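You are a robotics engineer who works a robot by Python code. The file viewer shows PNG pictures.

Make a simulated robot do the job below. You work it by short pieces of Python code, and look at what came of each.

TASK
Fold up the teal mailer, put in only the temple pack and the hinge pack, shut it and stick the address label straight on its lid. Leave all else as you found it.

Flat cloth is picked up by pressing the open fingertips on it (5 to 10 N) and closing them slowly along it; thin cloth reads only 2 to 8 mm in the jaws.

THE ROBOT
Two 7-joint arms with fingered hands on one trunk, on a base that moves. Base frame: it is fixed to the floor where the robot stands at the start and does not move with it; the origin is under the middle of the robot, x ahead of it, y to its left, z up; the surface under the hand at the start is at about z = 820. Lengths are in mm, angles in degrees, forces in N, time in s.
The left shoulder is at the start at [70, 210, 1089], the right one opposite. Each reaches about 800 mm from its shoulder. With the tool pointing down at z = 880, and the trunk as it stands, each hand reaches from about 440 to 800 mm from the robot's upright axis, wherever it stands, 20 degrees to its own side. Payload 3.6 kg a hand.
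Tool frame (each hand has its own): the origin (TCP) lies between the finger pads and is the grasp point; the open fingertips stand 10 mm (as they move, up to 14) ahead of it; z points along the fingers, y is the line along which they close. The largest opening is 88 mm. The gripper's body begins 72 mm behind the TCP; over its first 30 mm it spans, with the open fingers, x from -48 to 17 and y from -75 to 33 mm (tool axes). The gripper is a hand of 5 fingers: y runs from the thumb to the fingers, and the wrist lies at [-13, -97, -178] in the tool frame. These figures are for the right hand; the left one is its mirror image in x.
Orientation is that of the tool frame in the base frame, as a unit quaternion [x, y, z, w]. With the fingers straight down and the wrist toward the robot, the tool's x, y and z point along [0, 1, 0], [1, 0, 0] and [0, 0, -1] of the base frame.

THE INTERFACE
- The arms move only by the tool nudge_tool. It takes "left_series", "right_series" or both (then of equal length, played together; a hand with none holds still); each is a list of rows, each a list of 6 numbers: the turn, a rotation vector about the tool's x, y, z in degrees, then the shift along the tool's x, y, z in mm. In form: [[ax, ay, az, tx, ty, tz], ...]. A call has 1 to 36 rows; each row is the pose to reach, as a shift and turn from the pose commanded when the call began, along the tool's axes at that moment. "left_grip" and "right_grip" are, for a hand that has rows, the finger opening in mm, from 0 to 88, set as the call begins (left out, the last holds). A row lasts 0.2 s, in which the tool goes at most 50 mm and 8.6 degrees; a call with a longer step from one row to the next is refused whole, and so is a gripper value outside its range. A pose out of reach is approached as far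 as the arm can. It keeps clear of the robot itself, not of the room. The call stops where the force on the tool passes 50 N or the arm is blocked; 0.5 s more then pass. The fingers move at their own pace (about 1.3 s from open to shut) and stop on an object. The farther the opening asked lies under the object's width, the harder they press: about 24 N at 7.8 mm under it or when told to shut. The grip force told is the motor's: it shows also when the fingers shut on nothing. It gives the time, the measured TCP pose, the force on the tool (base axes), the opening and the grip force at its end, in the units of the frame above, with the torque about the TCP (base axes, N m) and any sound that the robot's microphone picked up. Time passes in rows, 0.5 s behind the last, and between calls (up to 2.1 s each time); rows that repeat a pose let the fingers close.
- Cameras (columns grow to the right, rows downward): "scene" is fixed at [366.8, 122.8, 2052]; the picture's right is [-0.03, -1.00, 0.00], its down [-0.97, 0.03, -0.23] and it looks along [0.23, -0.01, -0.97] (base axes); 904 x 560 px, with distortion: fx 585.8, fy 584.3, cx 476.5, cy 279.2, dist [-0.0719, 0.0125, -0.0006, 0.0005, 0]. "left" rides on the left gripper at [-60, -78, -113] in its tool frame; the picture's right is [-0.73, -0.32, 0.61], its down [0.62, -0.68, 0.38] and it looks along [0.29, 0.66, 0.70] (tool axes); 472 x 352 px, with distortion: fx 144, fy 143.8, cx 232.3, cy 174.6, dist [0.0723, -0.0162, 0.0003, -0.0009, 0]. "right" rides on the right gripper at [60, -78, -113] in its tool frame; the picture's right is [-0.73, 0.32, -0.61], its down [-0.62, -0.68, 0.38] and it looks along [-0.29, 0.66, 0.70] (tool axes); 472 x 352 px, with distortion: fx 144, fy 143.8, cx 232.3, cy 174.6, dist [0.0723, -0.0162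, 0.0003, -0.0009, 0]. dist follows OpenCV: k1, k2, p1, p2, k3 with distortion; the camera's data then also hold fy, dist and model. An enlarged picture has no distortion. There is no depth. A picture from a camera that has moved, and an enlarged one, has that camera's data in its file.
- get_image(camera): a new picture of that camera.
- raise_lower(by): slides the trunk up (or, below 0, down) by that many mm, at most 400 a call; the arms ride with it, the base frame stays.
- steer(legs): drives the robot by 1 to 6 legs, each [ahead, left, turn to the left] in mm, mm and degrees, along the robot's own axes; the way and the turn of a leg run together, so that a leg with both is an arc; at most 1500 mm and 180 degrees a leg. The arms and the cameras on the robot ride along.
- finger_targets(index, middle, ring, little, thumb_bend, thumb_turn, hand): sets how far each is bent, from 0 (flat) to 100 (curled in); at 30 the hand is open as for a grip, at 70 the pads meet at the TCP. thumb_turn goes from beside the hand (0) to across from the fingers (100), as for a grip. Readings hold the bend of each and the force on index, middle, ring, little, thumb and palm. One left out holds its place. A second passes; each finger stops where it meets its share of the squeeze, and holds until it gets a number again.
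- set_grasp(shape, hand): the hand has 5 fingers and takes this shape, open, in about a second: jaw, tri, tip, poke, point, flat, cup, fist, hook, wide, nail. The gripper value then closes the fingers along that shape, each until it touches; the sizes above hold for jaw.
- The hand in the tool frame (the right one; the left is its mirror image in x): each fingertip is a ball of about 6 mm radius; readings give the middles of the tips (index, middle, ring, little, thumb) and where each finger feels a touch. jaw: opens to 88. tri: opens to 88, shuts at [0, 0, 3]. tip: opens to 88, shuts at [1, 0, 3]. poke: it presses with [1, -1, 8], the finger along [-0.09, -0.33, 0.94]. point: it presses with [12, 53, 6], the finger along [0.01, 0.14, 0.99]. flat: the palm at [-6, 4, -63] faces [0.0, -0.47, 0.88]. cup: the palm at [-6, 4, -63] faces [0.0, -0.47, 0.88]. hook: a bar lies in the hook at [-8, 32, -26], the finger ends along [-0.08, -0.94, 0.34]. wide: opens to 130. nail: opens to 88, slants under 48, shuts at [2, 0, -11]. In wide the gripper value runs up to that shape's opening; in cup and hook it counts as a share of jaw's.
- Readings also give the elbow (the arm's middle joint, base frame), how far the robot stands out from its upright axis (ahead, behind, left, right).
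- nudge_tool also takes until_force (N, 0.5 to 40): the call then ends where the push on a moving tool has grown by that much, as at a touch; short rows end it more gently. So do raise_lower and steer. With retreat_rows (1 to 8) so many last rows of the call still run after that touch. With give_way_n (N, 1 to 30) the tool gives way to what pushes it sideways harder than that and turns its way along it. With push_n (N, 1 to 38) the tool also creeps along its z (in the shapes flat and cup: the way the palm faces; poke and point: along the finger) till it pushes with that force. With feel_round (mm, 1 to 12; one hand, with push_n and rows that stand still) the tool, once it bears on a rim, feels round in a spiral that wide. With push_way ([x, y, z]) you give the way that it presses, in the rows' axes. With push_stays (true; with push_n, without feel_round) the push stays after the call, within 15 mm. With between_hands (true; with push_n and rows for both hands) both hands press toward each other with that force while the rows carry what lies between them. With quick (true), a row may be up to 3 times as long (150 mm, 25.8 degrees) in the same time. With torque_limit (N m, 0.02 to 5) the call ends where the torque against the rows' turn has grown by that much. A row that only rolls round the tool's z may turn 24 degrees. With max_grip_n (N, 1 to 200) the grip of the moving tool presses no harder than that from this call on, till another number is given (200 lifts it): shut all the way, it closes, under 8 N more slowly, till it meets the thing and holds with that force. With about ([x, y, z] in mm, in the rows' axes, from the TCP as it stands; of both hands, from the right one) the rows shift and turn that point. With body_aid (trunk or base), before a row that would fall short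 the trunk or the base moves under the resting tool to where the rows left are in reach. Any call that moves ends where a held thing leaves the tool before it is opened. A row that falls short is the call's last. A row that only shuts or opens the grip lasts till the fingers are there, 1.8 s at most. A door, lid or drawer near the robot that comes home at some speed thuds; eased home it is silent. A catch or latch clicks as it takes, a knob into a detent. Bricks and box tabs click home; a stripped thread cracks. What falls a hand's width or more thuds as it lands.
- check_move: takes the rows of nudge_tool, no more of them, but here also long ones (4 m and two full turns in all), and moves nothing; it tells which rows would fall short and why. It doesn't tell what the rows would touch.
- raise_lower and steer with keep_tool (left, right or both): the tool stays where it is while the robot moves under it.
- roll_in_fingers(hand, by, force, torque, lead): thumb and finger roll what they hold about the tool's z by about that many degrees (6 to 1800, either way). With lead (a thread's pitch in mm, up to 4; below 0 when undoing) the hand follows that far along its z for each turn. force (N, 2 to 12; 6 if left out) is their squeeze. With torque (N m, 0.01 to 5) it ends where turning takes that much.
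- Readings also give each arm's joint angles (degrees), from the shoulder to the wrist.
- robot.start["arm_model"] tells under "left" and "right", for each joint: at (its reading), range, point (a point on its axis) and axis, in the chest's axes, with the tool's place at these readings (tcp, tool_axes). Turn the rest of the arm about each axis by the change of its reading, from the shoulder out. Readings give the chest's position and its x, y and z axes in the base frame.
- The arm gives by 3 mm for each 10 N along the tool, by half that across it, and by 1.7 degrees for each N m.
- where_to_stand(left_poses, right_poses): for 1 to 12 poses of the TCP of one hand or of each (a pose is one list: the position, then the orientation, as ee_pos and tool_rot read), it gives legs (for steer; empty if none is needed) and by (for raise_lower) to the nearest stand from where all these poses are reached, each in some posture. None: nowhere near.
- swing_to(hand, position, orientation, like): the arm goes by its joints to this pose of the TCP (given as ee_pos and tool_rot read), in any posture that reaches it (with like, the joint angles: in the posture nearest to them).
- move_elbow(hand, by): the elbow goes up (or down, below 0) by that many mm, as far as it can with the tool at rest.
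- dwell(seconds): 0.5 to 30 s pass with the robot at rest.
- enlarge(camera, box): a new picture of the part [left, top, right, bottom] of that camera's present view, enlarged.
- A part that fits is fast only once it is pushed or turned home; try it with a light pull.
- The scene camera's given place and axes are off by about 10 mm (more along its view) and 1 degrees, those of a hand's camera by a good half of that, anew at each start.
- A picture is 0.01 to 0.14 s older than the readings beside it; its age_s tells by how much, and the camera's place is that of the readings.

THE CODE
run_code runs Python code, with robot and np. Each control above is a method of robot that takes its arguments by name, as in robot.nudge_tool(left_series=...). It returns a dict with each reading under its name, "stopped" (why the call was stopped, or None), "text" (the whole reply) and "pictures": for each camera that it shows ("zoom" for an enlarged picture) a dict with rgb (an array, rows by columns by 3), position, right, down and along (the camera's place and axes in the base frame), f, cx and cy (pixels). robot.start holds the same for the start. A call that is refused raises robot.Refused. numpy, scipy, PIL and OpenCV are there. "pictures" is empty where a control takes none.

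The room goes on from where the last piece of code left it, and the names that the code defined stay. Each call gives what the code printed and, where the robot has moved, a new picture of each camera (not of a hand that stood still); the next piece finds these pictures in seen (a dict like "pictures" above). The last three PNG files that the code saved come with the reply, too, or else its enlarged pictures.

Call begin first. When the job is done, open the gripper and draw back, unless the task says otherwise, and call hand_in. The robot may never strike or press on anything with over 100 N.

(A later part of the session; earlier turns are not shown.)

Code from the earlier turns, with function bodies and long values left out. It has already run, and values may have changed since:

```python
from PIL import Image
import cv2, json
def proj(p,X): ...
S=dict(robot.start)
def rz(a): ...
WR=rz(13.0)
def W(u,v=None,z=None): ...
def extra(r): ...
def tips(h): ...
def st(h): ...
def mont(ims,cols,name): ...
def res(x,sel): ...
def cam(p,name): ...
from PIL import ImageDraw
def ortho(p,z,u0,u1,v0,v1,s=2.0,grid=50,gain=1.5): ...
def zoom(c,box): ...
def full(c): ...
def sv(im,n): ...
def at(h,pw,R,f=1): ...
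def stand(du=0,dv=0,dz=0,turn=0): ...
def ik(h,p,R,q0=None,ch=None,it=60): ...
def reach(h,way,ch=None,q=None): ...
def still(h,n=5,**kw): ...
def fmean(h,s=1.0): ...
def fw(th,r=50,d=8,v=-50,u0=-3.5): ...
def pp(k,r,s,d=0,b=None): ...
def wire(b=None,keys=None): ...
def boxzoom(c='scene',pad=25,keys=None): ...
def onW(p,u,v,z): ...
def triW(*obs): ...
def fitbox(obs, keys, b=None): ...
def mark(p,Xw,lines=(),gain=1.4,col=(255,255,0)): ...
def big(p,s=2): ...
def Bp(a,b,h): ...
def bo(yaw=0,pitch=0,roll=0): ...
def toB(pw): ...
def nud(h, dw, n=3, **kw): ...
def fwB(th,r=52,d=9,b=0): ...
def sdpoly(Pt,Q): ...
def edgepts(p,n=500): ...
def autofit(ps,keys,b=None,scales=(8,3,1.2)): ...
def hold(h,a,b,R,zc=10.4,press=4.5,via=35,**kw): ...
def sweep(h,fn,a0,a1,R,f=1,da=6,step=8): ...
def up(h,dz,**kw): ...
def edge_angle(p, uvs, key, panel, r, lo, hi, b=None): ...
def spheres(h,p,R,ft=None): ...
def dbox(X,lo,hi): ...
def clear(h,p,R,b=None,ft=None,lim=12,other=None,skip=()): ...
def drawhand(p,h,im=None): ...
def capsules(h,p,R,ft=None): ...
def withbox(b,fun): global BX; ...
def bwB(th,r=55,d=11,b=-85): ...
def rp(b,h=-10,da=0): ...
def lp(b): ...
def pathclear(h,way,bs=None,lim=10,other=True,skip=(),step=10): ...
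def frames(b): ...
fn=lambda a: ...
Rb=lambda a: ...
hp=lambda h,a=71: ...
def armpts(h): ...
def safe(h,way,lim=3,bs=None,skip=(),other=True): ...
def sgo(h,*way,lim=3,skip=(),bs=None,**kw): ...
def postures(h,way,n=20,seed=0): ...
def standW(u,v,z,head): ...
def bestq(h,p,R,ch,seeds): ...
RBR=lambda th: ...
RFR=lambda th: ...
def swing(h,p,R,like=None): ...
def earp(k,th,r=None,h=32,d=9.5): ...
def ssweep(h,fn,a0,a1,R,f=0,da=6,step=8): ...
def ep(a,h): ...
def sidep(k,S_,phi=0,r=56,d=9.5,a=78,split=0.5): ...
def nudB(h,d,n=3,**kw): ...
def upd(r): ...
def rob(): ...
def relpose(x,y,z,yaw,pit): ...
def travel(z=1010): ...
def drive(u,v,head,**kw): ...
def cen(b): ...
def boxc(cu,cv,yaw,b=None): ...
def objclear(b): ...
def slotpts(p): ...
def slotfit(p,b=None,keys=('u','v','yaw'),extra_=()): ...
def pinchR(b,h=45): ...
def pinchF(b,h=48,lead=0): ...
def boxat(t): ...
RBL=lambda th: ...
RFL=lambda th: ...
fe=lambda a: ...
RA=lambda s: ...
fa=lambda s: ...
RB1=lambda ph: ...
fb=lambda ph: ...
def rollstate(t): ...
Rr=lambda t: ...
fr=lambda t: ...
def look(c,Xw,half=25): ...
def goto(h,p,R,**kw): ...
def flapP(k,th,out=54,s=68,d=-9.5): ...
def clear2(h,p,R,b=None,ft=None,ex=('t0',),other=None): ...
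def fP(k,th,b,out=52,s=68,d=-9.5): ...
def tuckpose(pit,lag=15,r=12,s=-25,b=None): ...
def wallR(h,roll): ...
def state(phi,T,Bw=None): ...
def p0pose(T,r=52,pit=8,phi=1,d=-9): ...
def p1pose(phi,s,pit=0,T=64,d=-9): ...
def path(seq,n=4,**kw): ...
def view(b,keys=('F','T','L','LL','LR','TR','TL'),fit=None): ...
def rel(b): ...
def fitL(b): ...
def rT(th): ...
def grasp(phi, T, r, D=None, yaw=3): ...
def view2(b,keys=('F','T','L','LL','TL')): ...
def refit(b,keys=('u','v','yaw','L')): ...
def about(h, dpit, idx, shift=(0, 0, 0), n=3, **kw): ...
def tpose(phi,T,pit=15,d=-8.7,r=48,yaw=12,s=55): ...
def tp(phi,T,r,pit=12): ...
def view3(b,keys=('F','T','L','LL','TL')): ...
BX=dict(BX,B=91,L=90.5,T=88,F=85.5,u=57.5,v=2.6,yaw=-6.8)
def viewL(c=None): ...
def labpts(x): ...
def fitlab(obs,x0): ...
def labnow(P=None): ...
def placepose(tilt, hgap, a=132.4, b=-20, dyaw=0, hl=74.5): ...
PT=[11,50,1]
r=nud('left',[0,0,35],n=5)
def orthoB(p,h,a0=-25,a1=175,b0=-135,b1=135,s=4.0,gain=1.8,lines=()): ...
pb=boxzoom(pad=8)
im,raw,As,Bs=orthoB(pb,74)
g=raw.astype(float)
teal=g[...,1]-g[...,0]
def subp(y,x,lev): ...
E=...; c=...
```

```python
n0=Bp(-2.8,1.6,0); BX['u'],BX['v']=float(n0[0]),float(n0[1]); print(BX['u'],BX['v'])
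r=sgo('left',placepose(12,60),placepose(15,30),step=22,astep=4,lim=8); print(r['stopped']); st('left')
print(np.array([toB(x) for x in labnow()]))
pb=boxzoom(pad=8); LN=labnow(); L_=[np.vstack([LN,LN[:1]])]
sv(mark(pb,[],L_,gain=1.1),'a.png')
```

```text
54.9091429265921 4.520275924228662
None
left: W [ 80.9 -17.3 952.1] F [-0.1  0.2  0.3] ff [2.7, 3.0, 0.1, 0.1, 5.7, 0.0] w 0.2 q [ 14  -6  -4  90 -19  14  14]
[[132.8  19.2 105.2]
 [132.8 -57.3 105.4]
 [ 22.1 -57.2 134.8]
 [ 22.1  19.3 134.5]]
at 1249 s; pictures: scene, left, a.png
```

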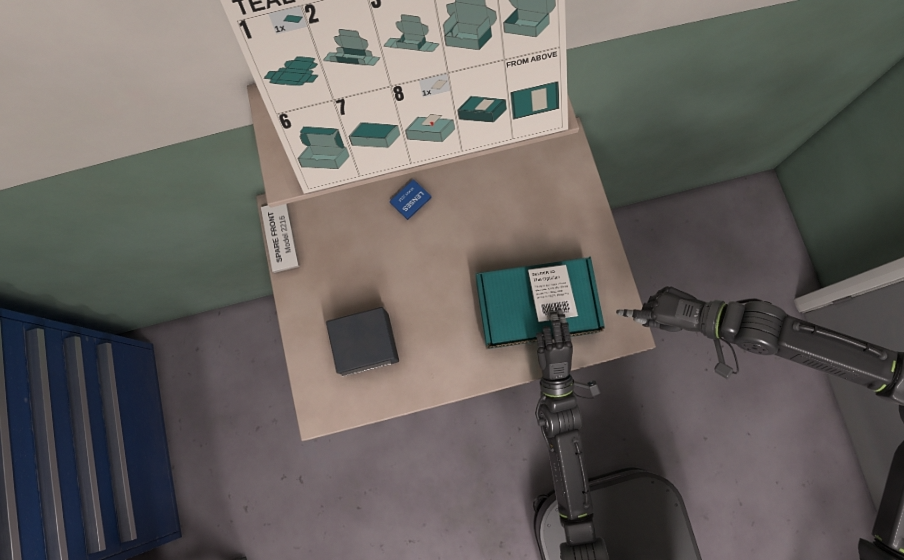

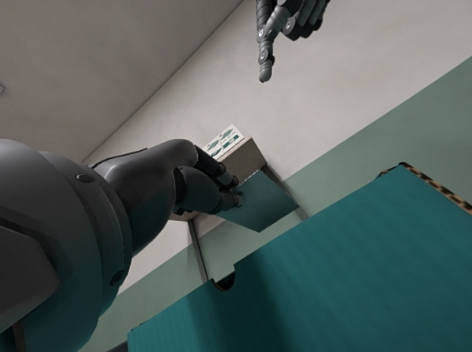

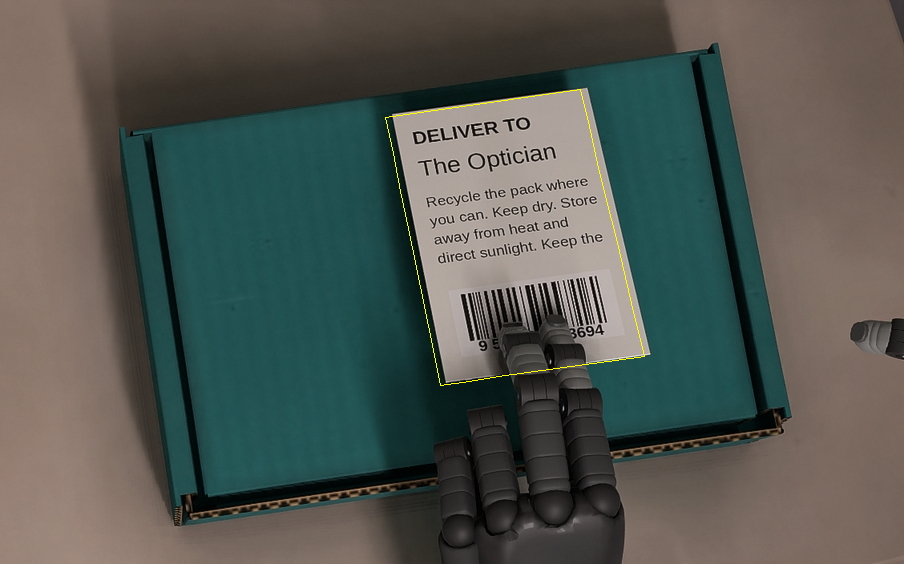

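```python
r=sgo('right',at('right',Bp(90,-120,190),bo(55,22),PT),at('right',Bp(125,-85,125),bo(52,22),PT),step=25,lim=8); print(r['stopped']); st('right')
def view2():
    LN=labnow(); L=[np.vstack([LN,LN[:1]])]
    ps=look('scene',Bp(70,-20,85),45); pr=look('right',Bp(60,-20,90),75); 
    mont([mark(ps,[],L,gain=1.0),mark(big(pr,1.6),[],L,gain=1.2)],2,'a.png'); return ps,big(pr,1.6)
ps,pr=view2(); sv(pr['rgb'],'b.png')
```

```text
None
right: W [ 141.9 -135.5  930.3] F [-0.7  1.1 -0.9] ff [0.1, 0.0, 0.0, 0.0, 0.1, 0.0] w 0.1 q [  88   20 -100   59  110  -22  -18]
at 1252 s; pictures: scene, right, a.png, b.png
```

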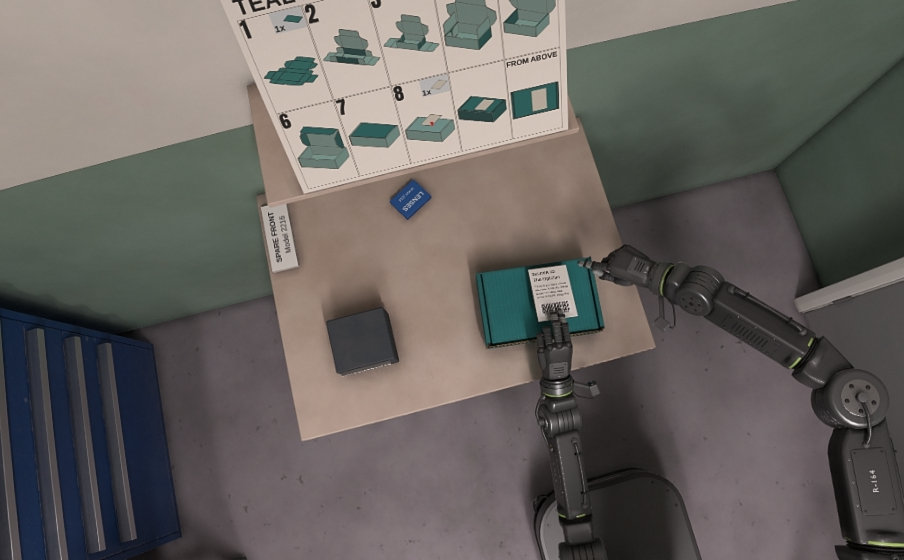

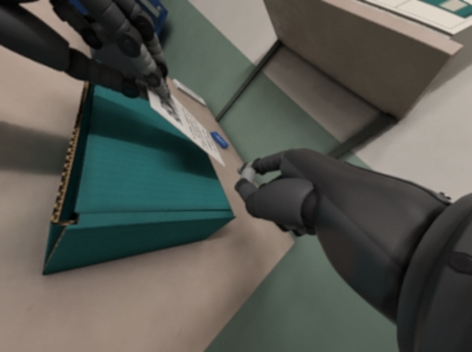

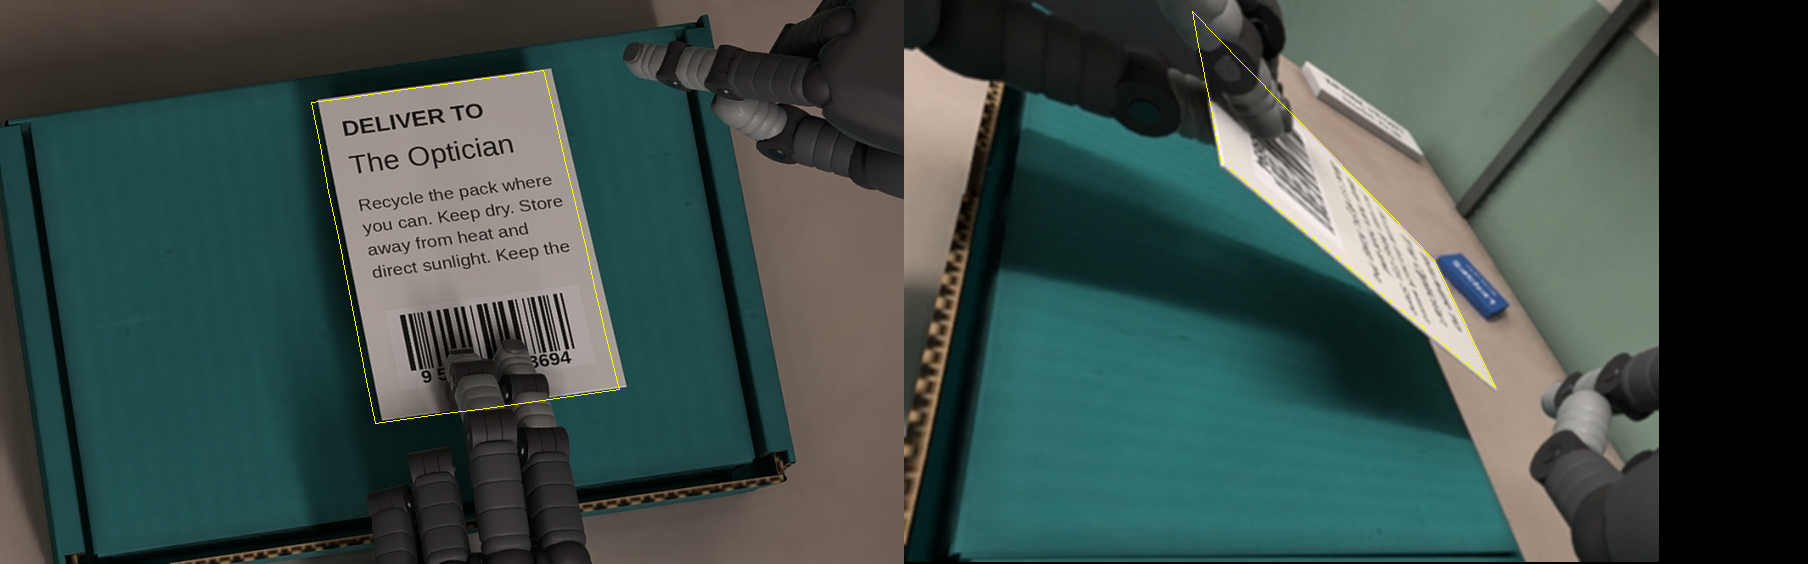

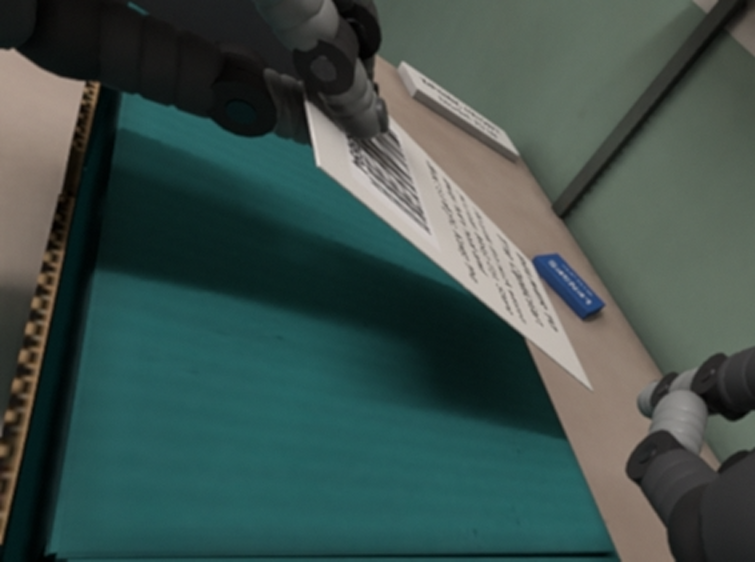

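```python
def edgefit(p,Cw,segs=((0,1,.1,.9),(1,2,.1,.9),(2,3,.03,.2),(3,0,.1,.9))):
    # subpixel label edges near the predicted corners -> corner pixels
    G=p['rgb'][...,0].astype(np.float32); uv=proj(p,W(Cw)); c=uv.mean(0); Ls=[]
    for i,j,t0,t1 in segs:
        d=uv[j]-uv[i]; n=np.array([d[1],-d[0]])/np.linalg.norm(d); n*=np.sign(n@((uv[i]+uv[j])/2-c)); Q=[]
        ts=np.linspace(t0,t1,25) if t1>.5 else np.r_[np.linspace(t0,t1,10),np.linspace(.86,.97,10)]
        for t in ts:
            s=np.arange(18,-18,-.25); P=uv[i]+t*d+s[:,None]*n
            y=cv2.remap(G,P[None,:,0].astype(np.float32),P[None,:,1].astype(np.float32),cv2.INTER_LINEAR)[0]
            lev=(np.percentile(y,90)+y[:8].mean())/2
            if np.percentile(y,90)-y[:8].mean()<35: continue
            k=np.argmax(y>lev); Q.append(P[k-1]+(lev-y[k-1])/(y[k]-y[k-1])*(P[k]-P[k-1]))
        vx,vy,x0,y0=cv2.fitLine(np.array(Q,np.float32),cv2.DIST_L1,0,.01,.01).ravel(); Ls.append(np.cross([x0,y0,1],[x0+vx,y0+vy,1]))
    out=[]
    for k in range(4):
        q=np.cross(Ls[k-1].astype(float),Ls[k].astype(float)); out.append(q[:2]/q[2])
    return np.array(out)
def labmeas(ps,Cw=None):
    Cw=labnow() if Cw is None else Cw
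    c=edgefit(ps,Cw); B=np.array([toB(onW(ps,u,v,z)) for (u,v),z in zip(c,Cw[:,2])])
    ax=(B[0]+B[1]-B[2]-B[3])/2; ay=(B[0]-B[1]+B[3]-B[2])/2
    print(B); print('yaw long %.2f, short %.2f; size %.1f x %.1f; far mid'%(np.degrees(np.arctan2(ax[1],ax[0])),-np.degrees(np.arctan2(ay[0],ay[1])),np.linalg.norm(ax),np.linalg.norm(ay)),(B[0]+B[1])/2,'centre',B.mean(0)); return B
B=labmeas(ps)
r=nudB('left',[0,1.0,-20],n=5) ; print(r['stopped']); st('left')
ps,pr=view2(); B=labmeas(ps); sv(pr['rgb'],'b.png')
```

```text
[[133.9  17.  105.3]
 [133.5 -59.8 105.5]
 [ 22.6 -59.5 134.7]
 [ 23.1  17.3 134.5]]
yaw long -0.17, short -0.31; size 114.7 x 76.8; far mid [133.7 -21.4 105.4] centre [ 78.3 -21.3 120. ]
None
left: W [ 81.7 -16.2 931.5] F [ 0.2  1.1 -1.3] ff [2.7, 2.9, 0.0, 0.1, 5.7, 0.1] w 0.2 q [14 -4 -6 87 -6 17  4]
[[133.6  17.3  84.6]
 [133.2 -59.4  84.9]
 [ 22.9 -59.  114.2]
 [ 23.4  17.8 113.9]]
yaw long -0.24, short -0.33; size 114.1 x 76.8; far mid [133.4 -21.1  84.8] centre [ 78.2 -20.8  99.4]
at 1254 s; pictures: scene, left, a.png, b.png
```

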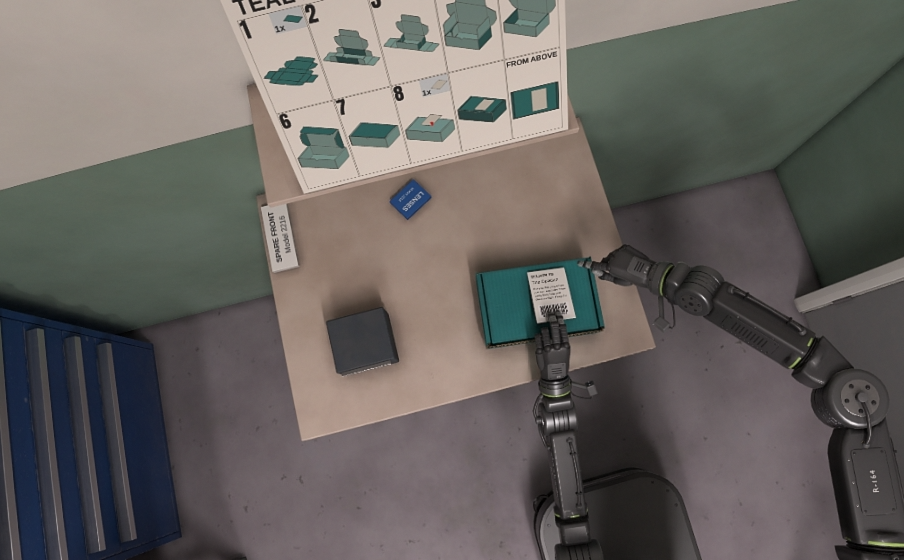

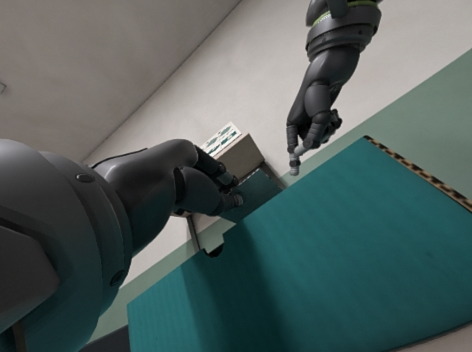

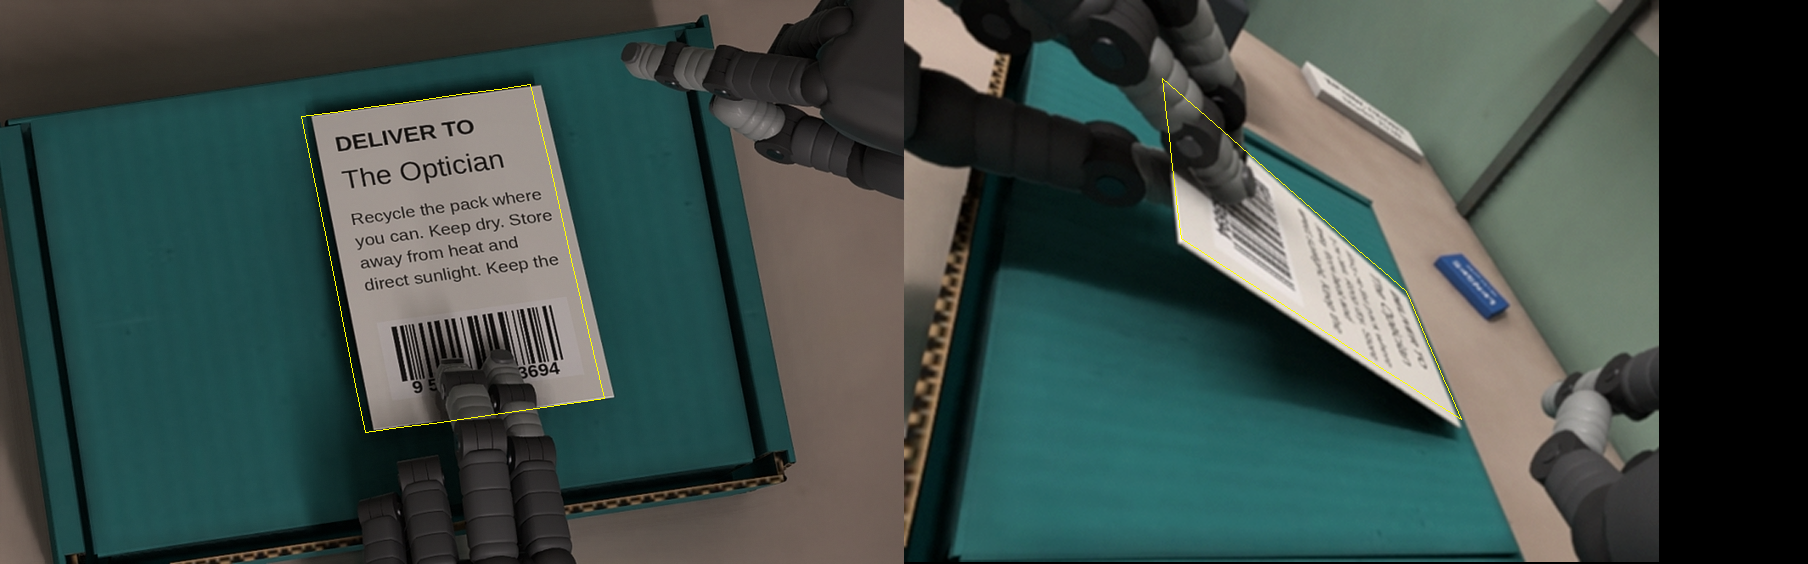

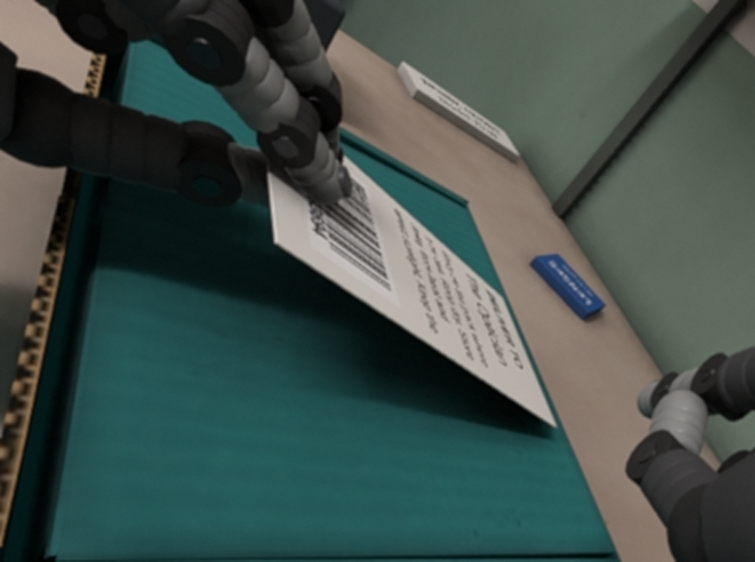

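```python
r=nudB('left',[-0.6,0.6,-7],n=5,until_force=2.5) ; print(r['stopped'],extra(r)); st('left')
ps,pr=view2(); B=labmeas(ps)
z1=look('right',Bp(125,-45,76),22); z2=look('left',Bp(5,-20,76),45); z3=look('right',Bp(0,-20,85),35)
mont([np.clip(z1['rgb']*1.3,0,255).astype(np.uint8),np.clip(z2['rgb']*2.0,0,255).astype(np.uint8),np.clip(z3['rgb']*2.0,0,255).astype(np.uint8)],3,'b.png')
```

```text
None left joints allow a turn about the tool's z of: [140.0, -10.0]
left: W [ 81.  -15.2 924.7] F [ 0.4 -0.9  0.1] ff [2.6, 2.8, 0.0, 0.0, 5.3, 0.0] w 0.2 q [14 -2 -9 86  3 18 -3]
[[132.1  17.9  77.6]
 [131.8 -58.8  77.9]
 [ 21.6 -58.5 107.4]
 [ 22.   18.4 107.1]]
yaw long -0.23, short -0.30; size 114.0 x 76.8; far mid [131.9 -20.5  77.8] centre [ 76.9 -20.2  92.5]
at 1255 s; pictures: scene, left, a.png, b.png
```

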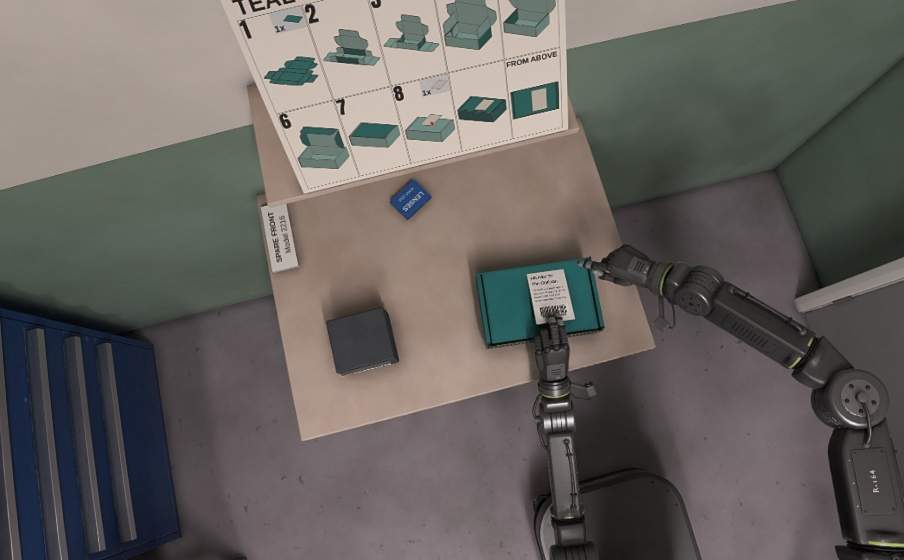

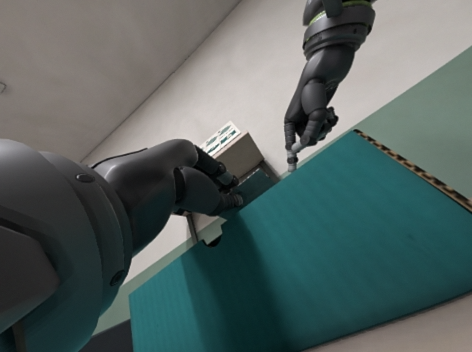

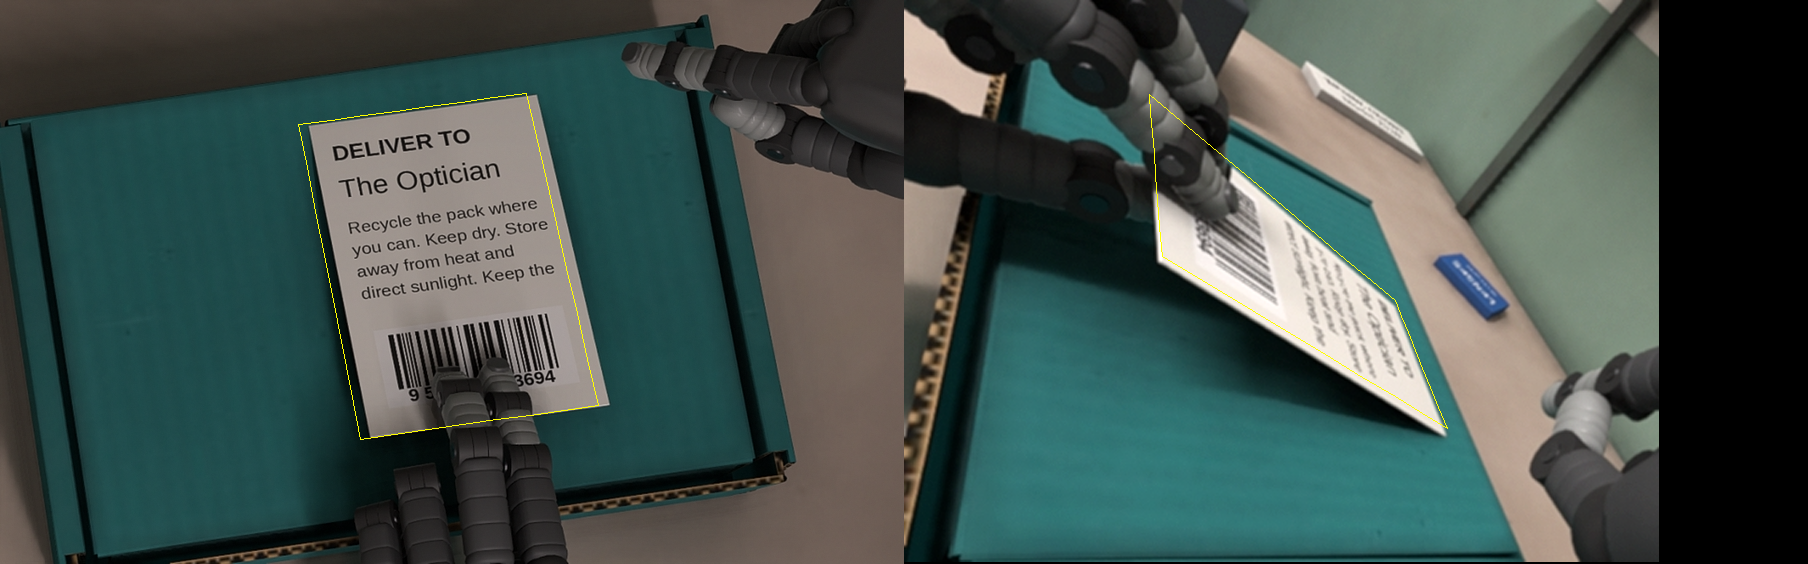

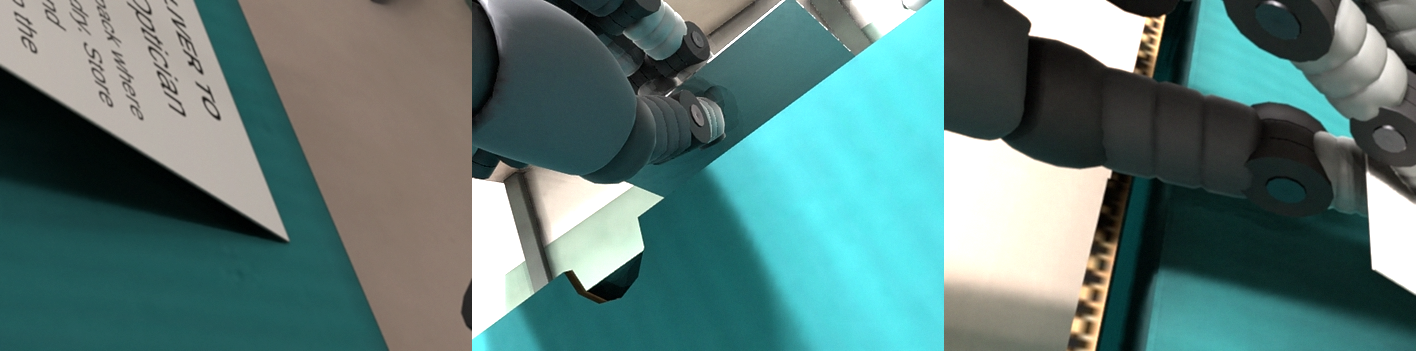

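```python
r=nudB('left',[0.3,0,-2.5],n=3,until_force=2.5) ; print(r['stopped'],extra(r)); st('left')
ps,pr=view2(); B=labmeas(ps)
z1=look('right',Bp(125,-45,76),22); z2=look('left',Bp(5,-20,76),45); z3=look('right',Bp(0,-20,85),35)
mont([np.clip(z1['rgb']*1.3,0,255).astype(np.uint8),np.clip(z2['rgb']*2.0,0,255).astype(np.uint8),np.clip(z3['rgb']*2.0,0,255).astype(np.uint8)],3,'b.png')
print(robot.dwell(seconds=0.5)['text'])
```

```text
None left joints allow a turn about the tool's z of: [140.0, -10.0]
left: W [ 80.2 -14.7 922.8] F [-0.1 -0.3 -0.3] ff [2.5, 2.8, 0.1, 0.0, 5.4, 0.0] w 0.2 q [14 -2 -9 85  3 18 -3]
[[133.1  17.9  75.9]
 [132.5 -58.9  76.1]
 [ 21.3 -58.  105.5]
 [ 22.   18.8 105.2]]
yaw long -0.48, short -0.50; size 115.0 x 76.8; far mid [132.8 -20.5  76. ] centre [ 77.2 -20.1  90.7]
time: 1256.6
left_ee_pos: [546.3, -37.8, 922.3]
left_tool_rot: [0.516, 0.561, 0.479, 0.435]
left_force: [-0.3, 0.5, 1.1]
left_mean force: [-0.01, 0.18, 0.15]
left_moment: [0.0, 0.02, -0.02]
left_gripper_width: 0.2
left_finger_force: 6.3
left_shape: tri
left_bend: [70.0, 70.0, 100.0, 100.0, 70.0, 100.0]
left_finger forces: [2.5, 2.8, 0.1, 0.0, 5.4, 0.0]
left_fingertips: [[-7.3, 5.1, 3.7], [7.1, 4.0, 2.7], [22.3, -4.0, -55.7], [31.1, -3.5, -59.2], [0.1, -5.0, 2.3]]
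left_touch: [[-6.8, 0.7, 2.6], [7.2, -0.1, 3.2], -, -, [0.2, -0.4, 1.7]]
left_joint angles: [14.1, -2.1, -8.6, 85.3, 2.7, 18.5, -3.4]
left_elbow: [60.7, -59.9, 837.0]
right_ee_pos: [633.7, -141.4, 930.4]
right_tool_rot: [0.268, 0.945, 0.183, 0.049]
right_force: [-0.8, 0.5, 1.0]
right_mean force: [0.03, -0.13, -0.13]
right_moment: [0.04, -0.01, 0.01]
right_gripper_width: 0.1
right_finger_force: 0.0
right_shape: point
right_bend: [29.0, 100.0, 100.0, 100.0, 99.0, 87.0]
right_finger forces: [0.0, 0.1, 0.0, 0.1, 0.1, 0.0]
right_fingertips: [[10.7, 50.1, 1.2], [-7.7, -5.9, -47.5], [-21.3, -7.8, -51.4], [-30.8, -8.1, -56.9], [15.1, 27.2, -21.7]]
right_joint angles: [87.9, 19.7, -100.0, 58.5, 110.1, -21.9, -18.6]
right_elbow: [359.5, -486.1, 1113.4]
trunk travel left (down, up): [-663.0, 277.0]
robot x, y, heading: [-63.3, -289.7, 12.7]
stands out: [748.0, 267.0, 267.0, 359.0]
chest position: [-60.2, -289.6, 1126.9]
chest axes: [[0.975, 0.222, -0.0032], [-0.222, 0.975, 0.0002], [0.0032, 0.0005, 1.0]]
at 1257 s; pictures: scene, a.png, b.png
```

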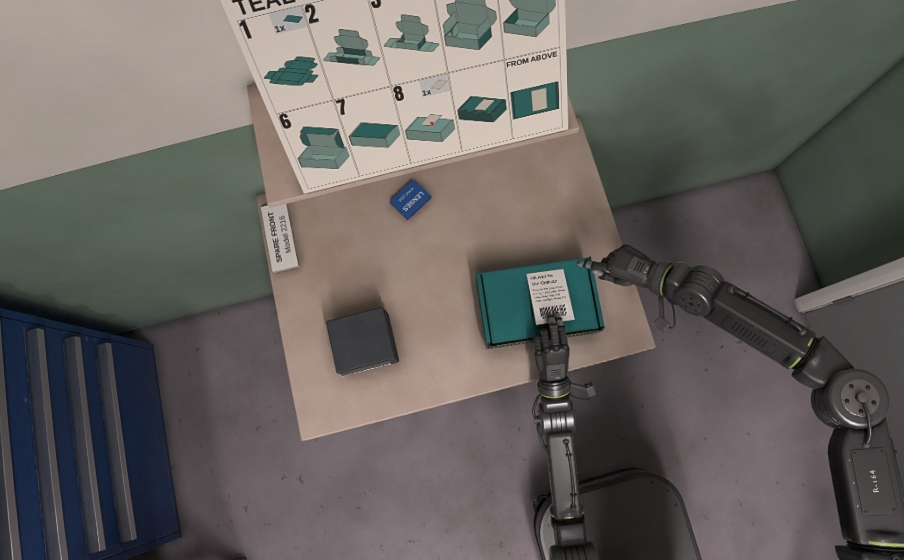

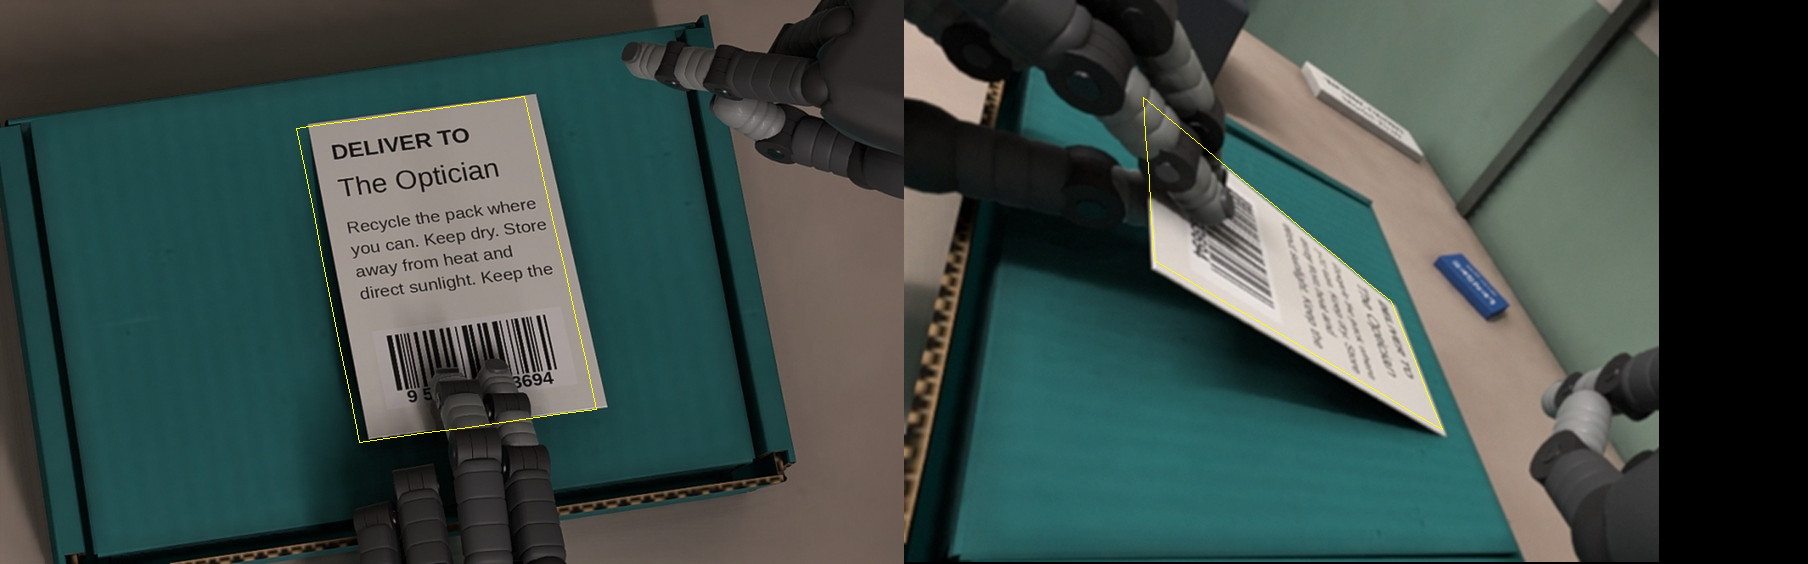

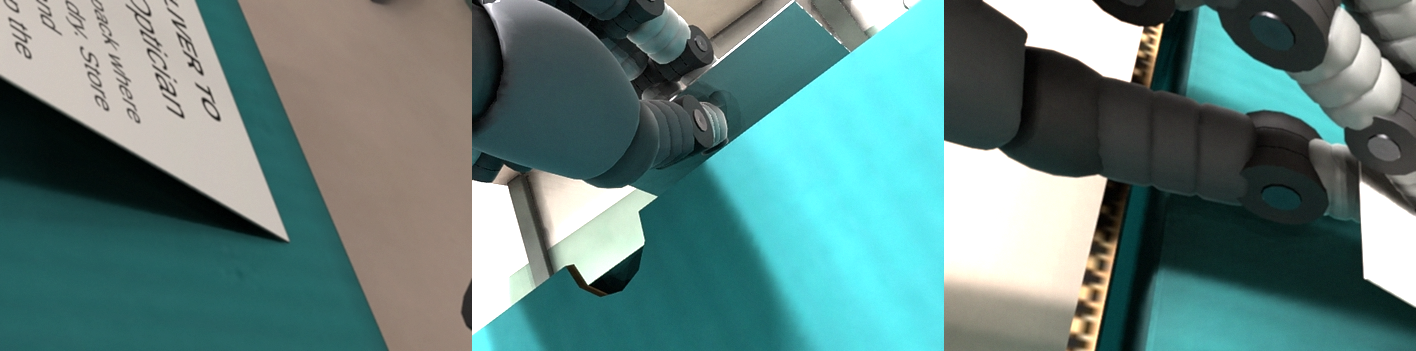

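```python
r=sgo('right',at('right',Bp(126,-20,118),bo(52,22),PT),at('right',Bp(126,-20,91),bo(52,22),PT),step=15,lim=4); print(r['stopped']); st('right'); print([toB(t) for t in tips('right')[[0,4]]])
ps,pr=view2()
z1=look('right',Bp(125,-20,80),18); sv(mark(z1,[Bp(126,-20,78),Bp(126,-20,91)],[],gain=1.2),'b.png')
```

```text
None
right: W [154.6 -71.1 894.4] F [-0.3  0.2 -0.2] ff [0.0, 0.0, 0.0, 0.0, 0.0, 0.0] w 0.1 q [ 82   6 -96  43 108 -21 -22]
[array([128.4, -19.7,  90. ]), array([106.4, -40.4, 102.6])]
at 1259 s; pictures: scene, right, a.png, b.png
```

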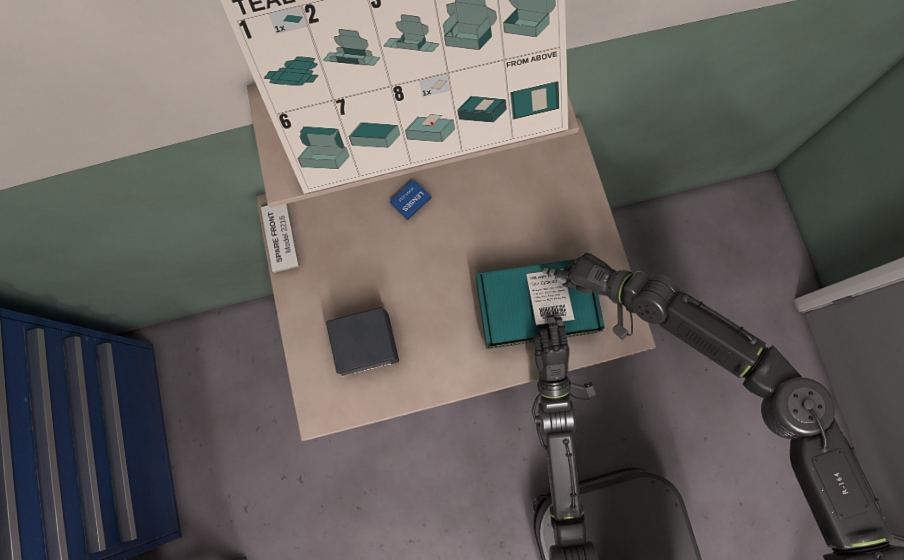

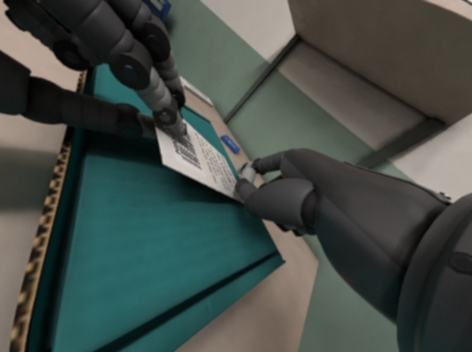

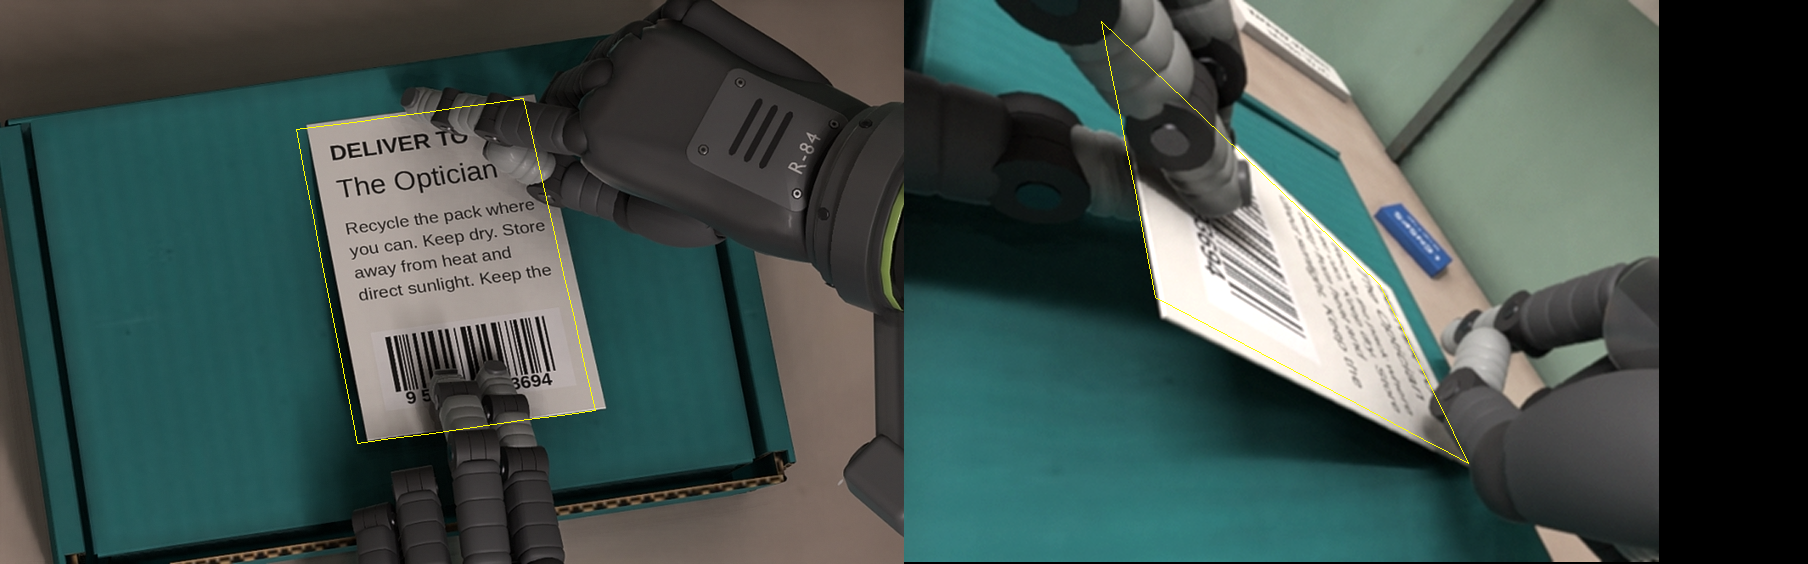

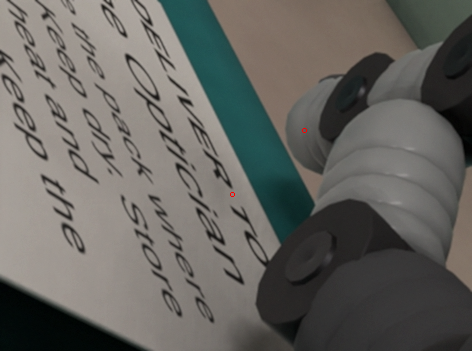

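```python
print(toB(onW(ps,413,101,822+90)))
r=nudB('right',[-4,-10,70],n=5); print(r['stopped'])
upd(robot.finger_targets(thumb_turn=0,thumb_bend=40,hand='right')); upd(robot.dwell(seconds=1)); print(S['right_fingertips'],S['right_bend']); print([toB(t) for t in tips('right')])
pl=look('left',tips('right')[0]+[-20,-40,20],60); sv(big(pl,1.6)['rgb'],'b.png')
```

```text
[132.5 -16.1  90. ]
None
[[10.8, 50.2, 2.1], [-7.7, -5.9, -47.5], [-21.3, -7.8, -51.4], [-30.8, -8.1, -56.9], [72.1, -31.6, -27.4]] [29.0, 100.0, 100.0, 100.0, 33.0, 42.0]
[array([126. , -31.9, 155.9]), array([ 96.9, -98.8, 181. ]), array([ 105.6, -109.7,  184. ]), array([ 111.6, -117.4,  189. ]), array([ 24.2, -62.5, 152.1])]
at 1263 s; pictures: scene, right, b.png
```

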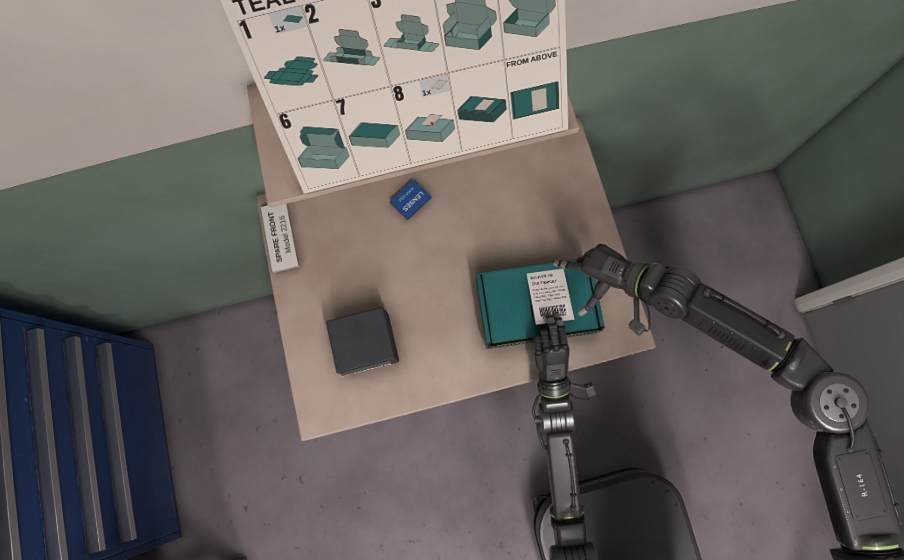

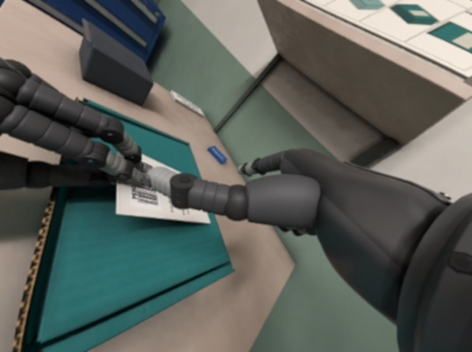

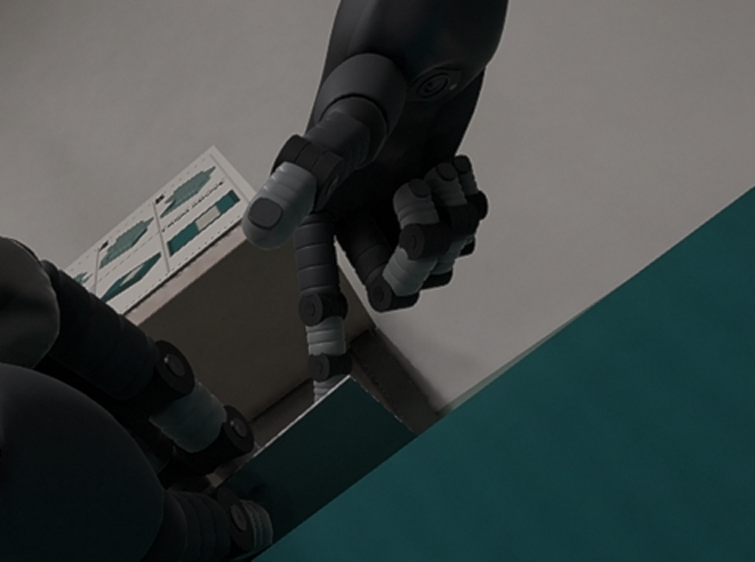

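```python
upd(robot.finger_targets(thumb_turn=0,thumb_bend=100,hand='right')); upd(robot.dwell(seconds=1.5)); print(S['right_fingertips'],S['right_bend']); print([toB(t) for t in tips('right')])
pl=look('left',tips('right')[0]+[-20,-40,20],60); sv(big(pl,1.6)['rgb'],'b.png')
for yaw,pit in [(52,22),(52,12),(52,5),(45,8),(40,5),(60,12)]:
    print(yaw,pit,reach('right',[at('right',Bp(123,-22,83),bo(yaw,pit),PT)]))
```

```text
[[10.8, 49.2, 2.7], [-7.7, -5.9, -47.5], [-21.3, -7.8, -51.4], [-30.8, -8.1, -56.9], [19.9, 30.2, -29.9]] [29.0, 100.0, 100.0, 100.0, 100.0, 81.0]
[array([125.6, -32.5, 154.9]), array([ 96.9, -98.8, 180.9]), array([ 105.6, -109.7,  183.9]), array([ 111.6, -117.4,  188.9]), array([ 99.9, -50.2, 177.9])]
52 22 ok j2:29
52 12 ok j2:23
52 5 X5/0 j2:14
45 8 ok j2:22
40 5 ok j2:21
60 12 X11/0 j2:20
at 1266 s; pictures: scene, right, b.png
```

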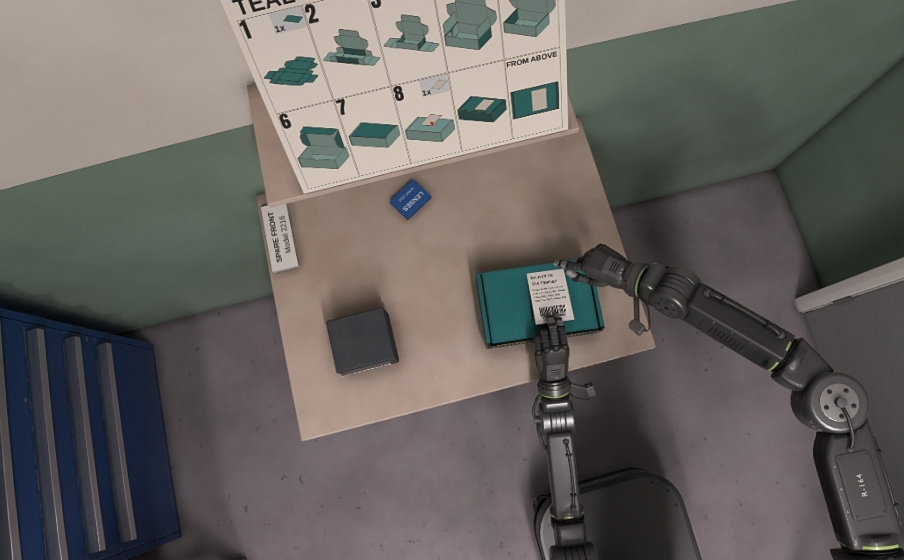

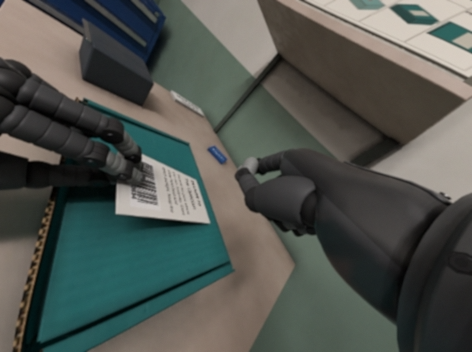

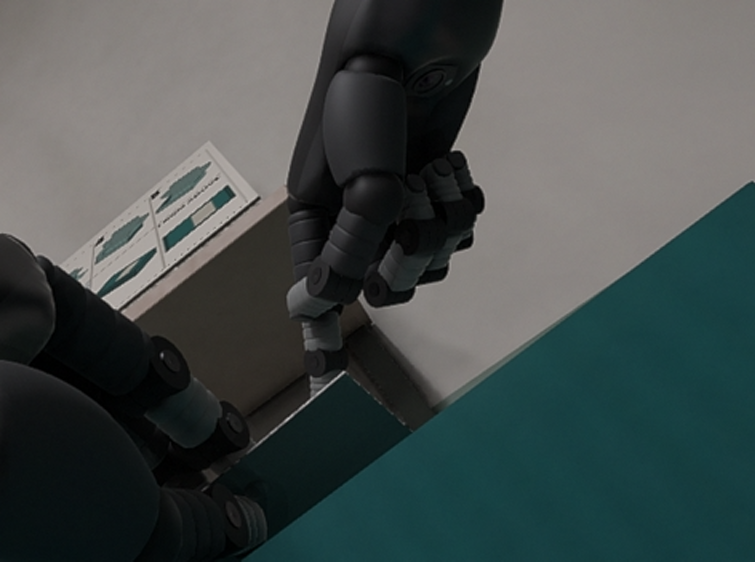

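```python
r=sgo('right',at('right',Bp(120,-24,115),bo(50,16),0),at('right',Bp(120,-24,91),bo(50,16),0),step=15,lim=4); print(r['stopped']); st('right'); print([toB(t) for t in tips('right')[[0,4]]]); st('left')
ps,pr=view2()
z1=look('right',Bp(115,-20,80),25); sv(mark(z1,[Bp(125,-20,78)],[],gain=1.2),'b.png')
```

```text
None
right: W [142.7 -71.8 904.5] F [ 0.1 -0.  -0.3] ff [0.0, 0.1, 0.0, 0.1, 0.1, 0.1] w 23.3 q [  88    6 -105   46  106  -25   -9]
[array([118.8, -21.7,  93.5]), array([ 94.4, -36.8, 119.6])]
left: W [ 80.  -14.3 922.4] F [ 0.7  0.2 -0.5] ff [2.5, 2.8, 0.0, 0.0, 5.3, 0.2] w 0.2 q [14 -2 -9 85  5 18 -5]
at 1268 s; pictures: scene, right, a.png, b.png
```

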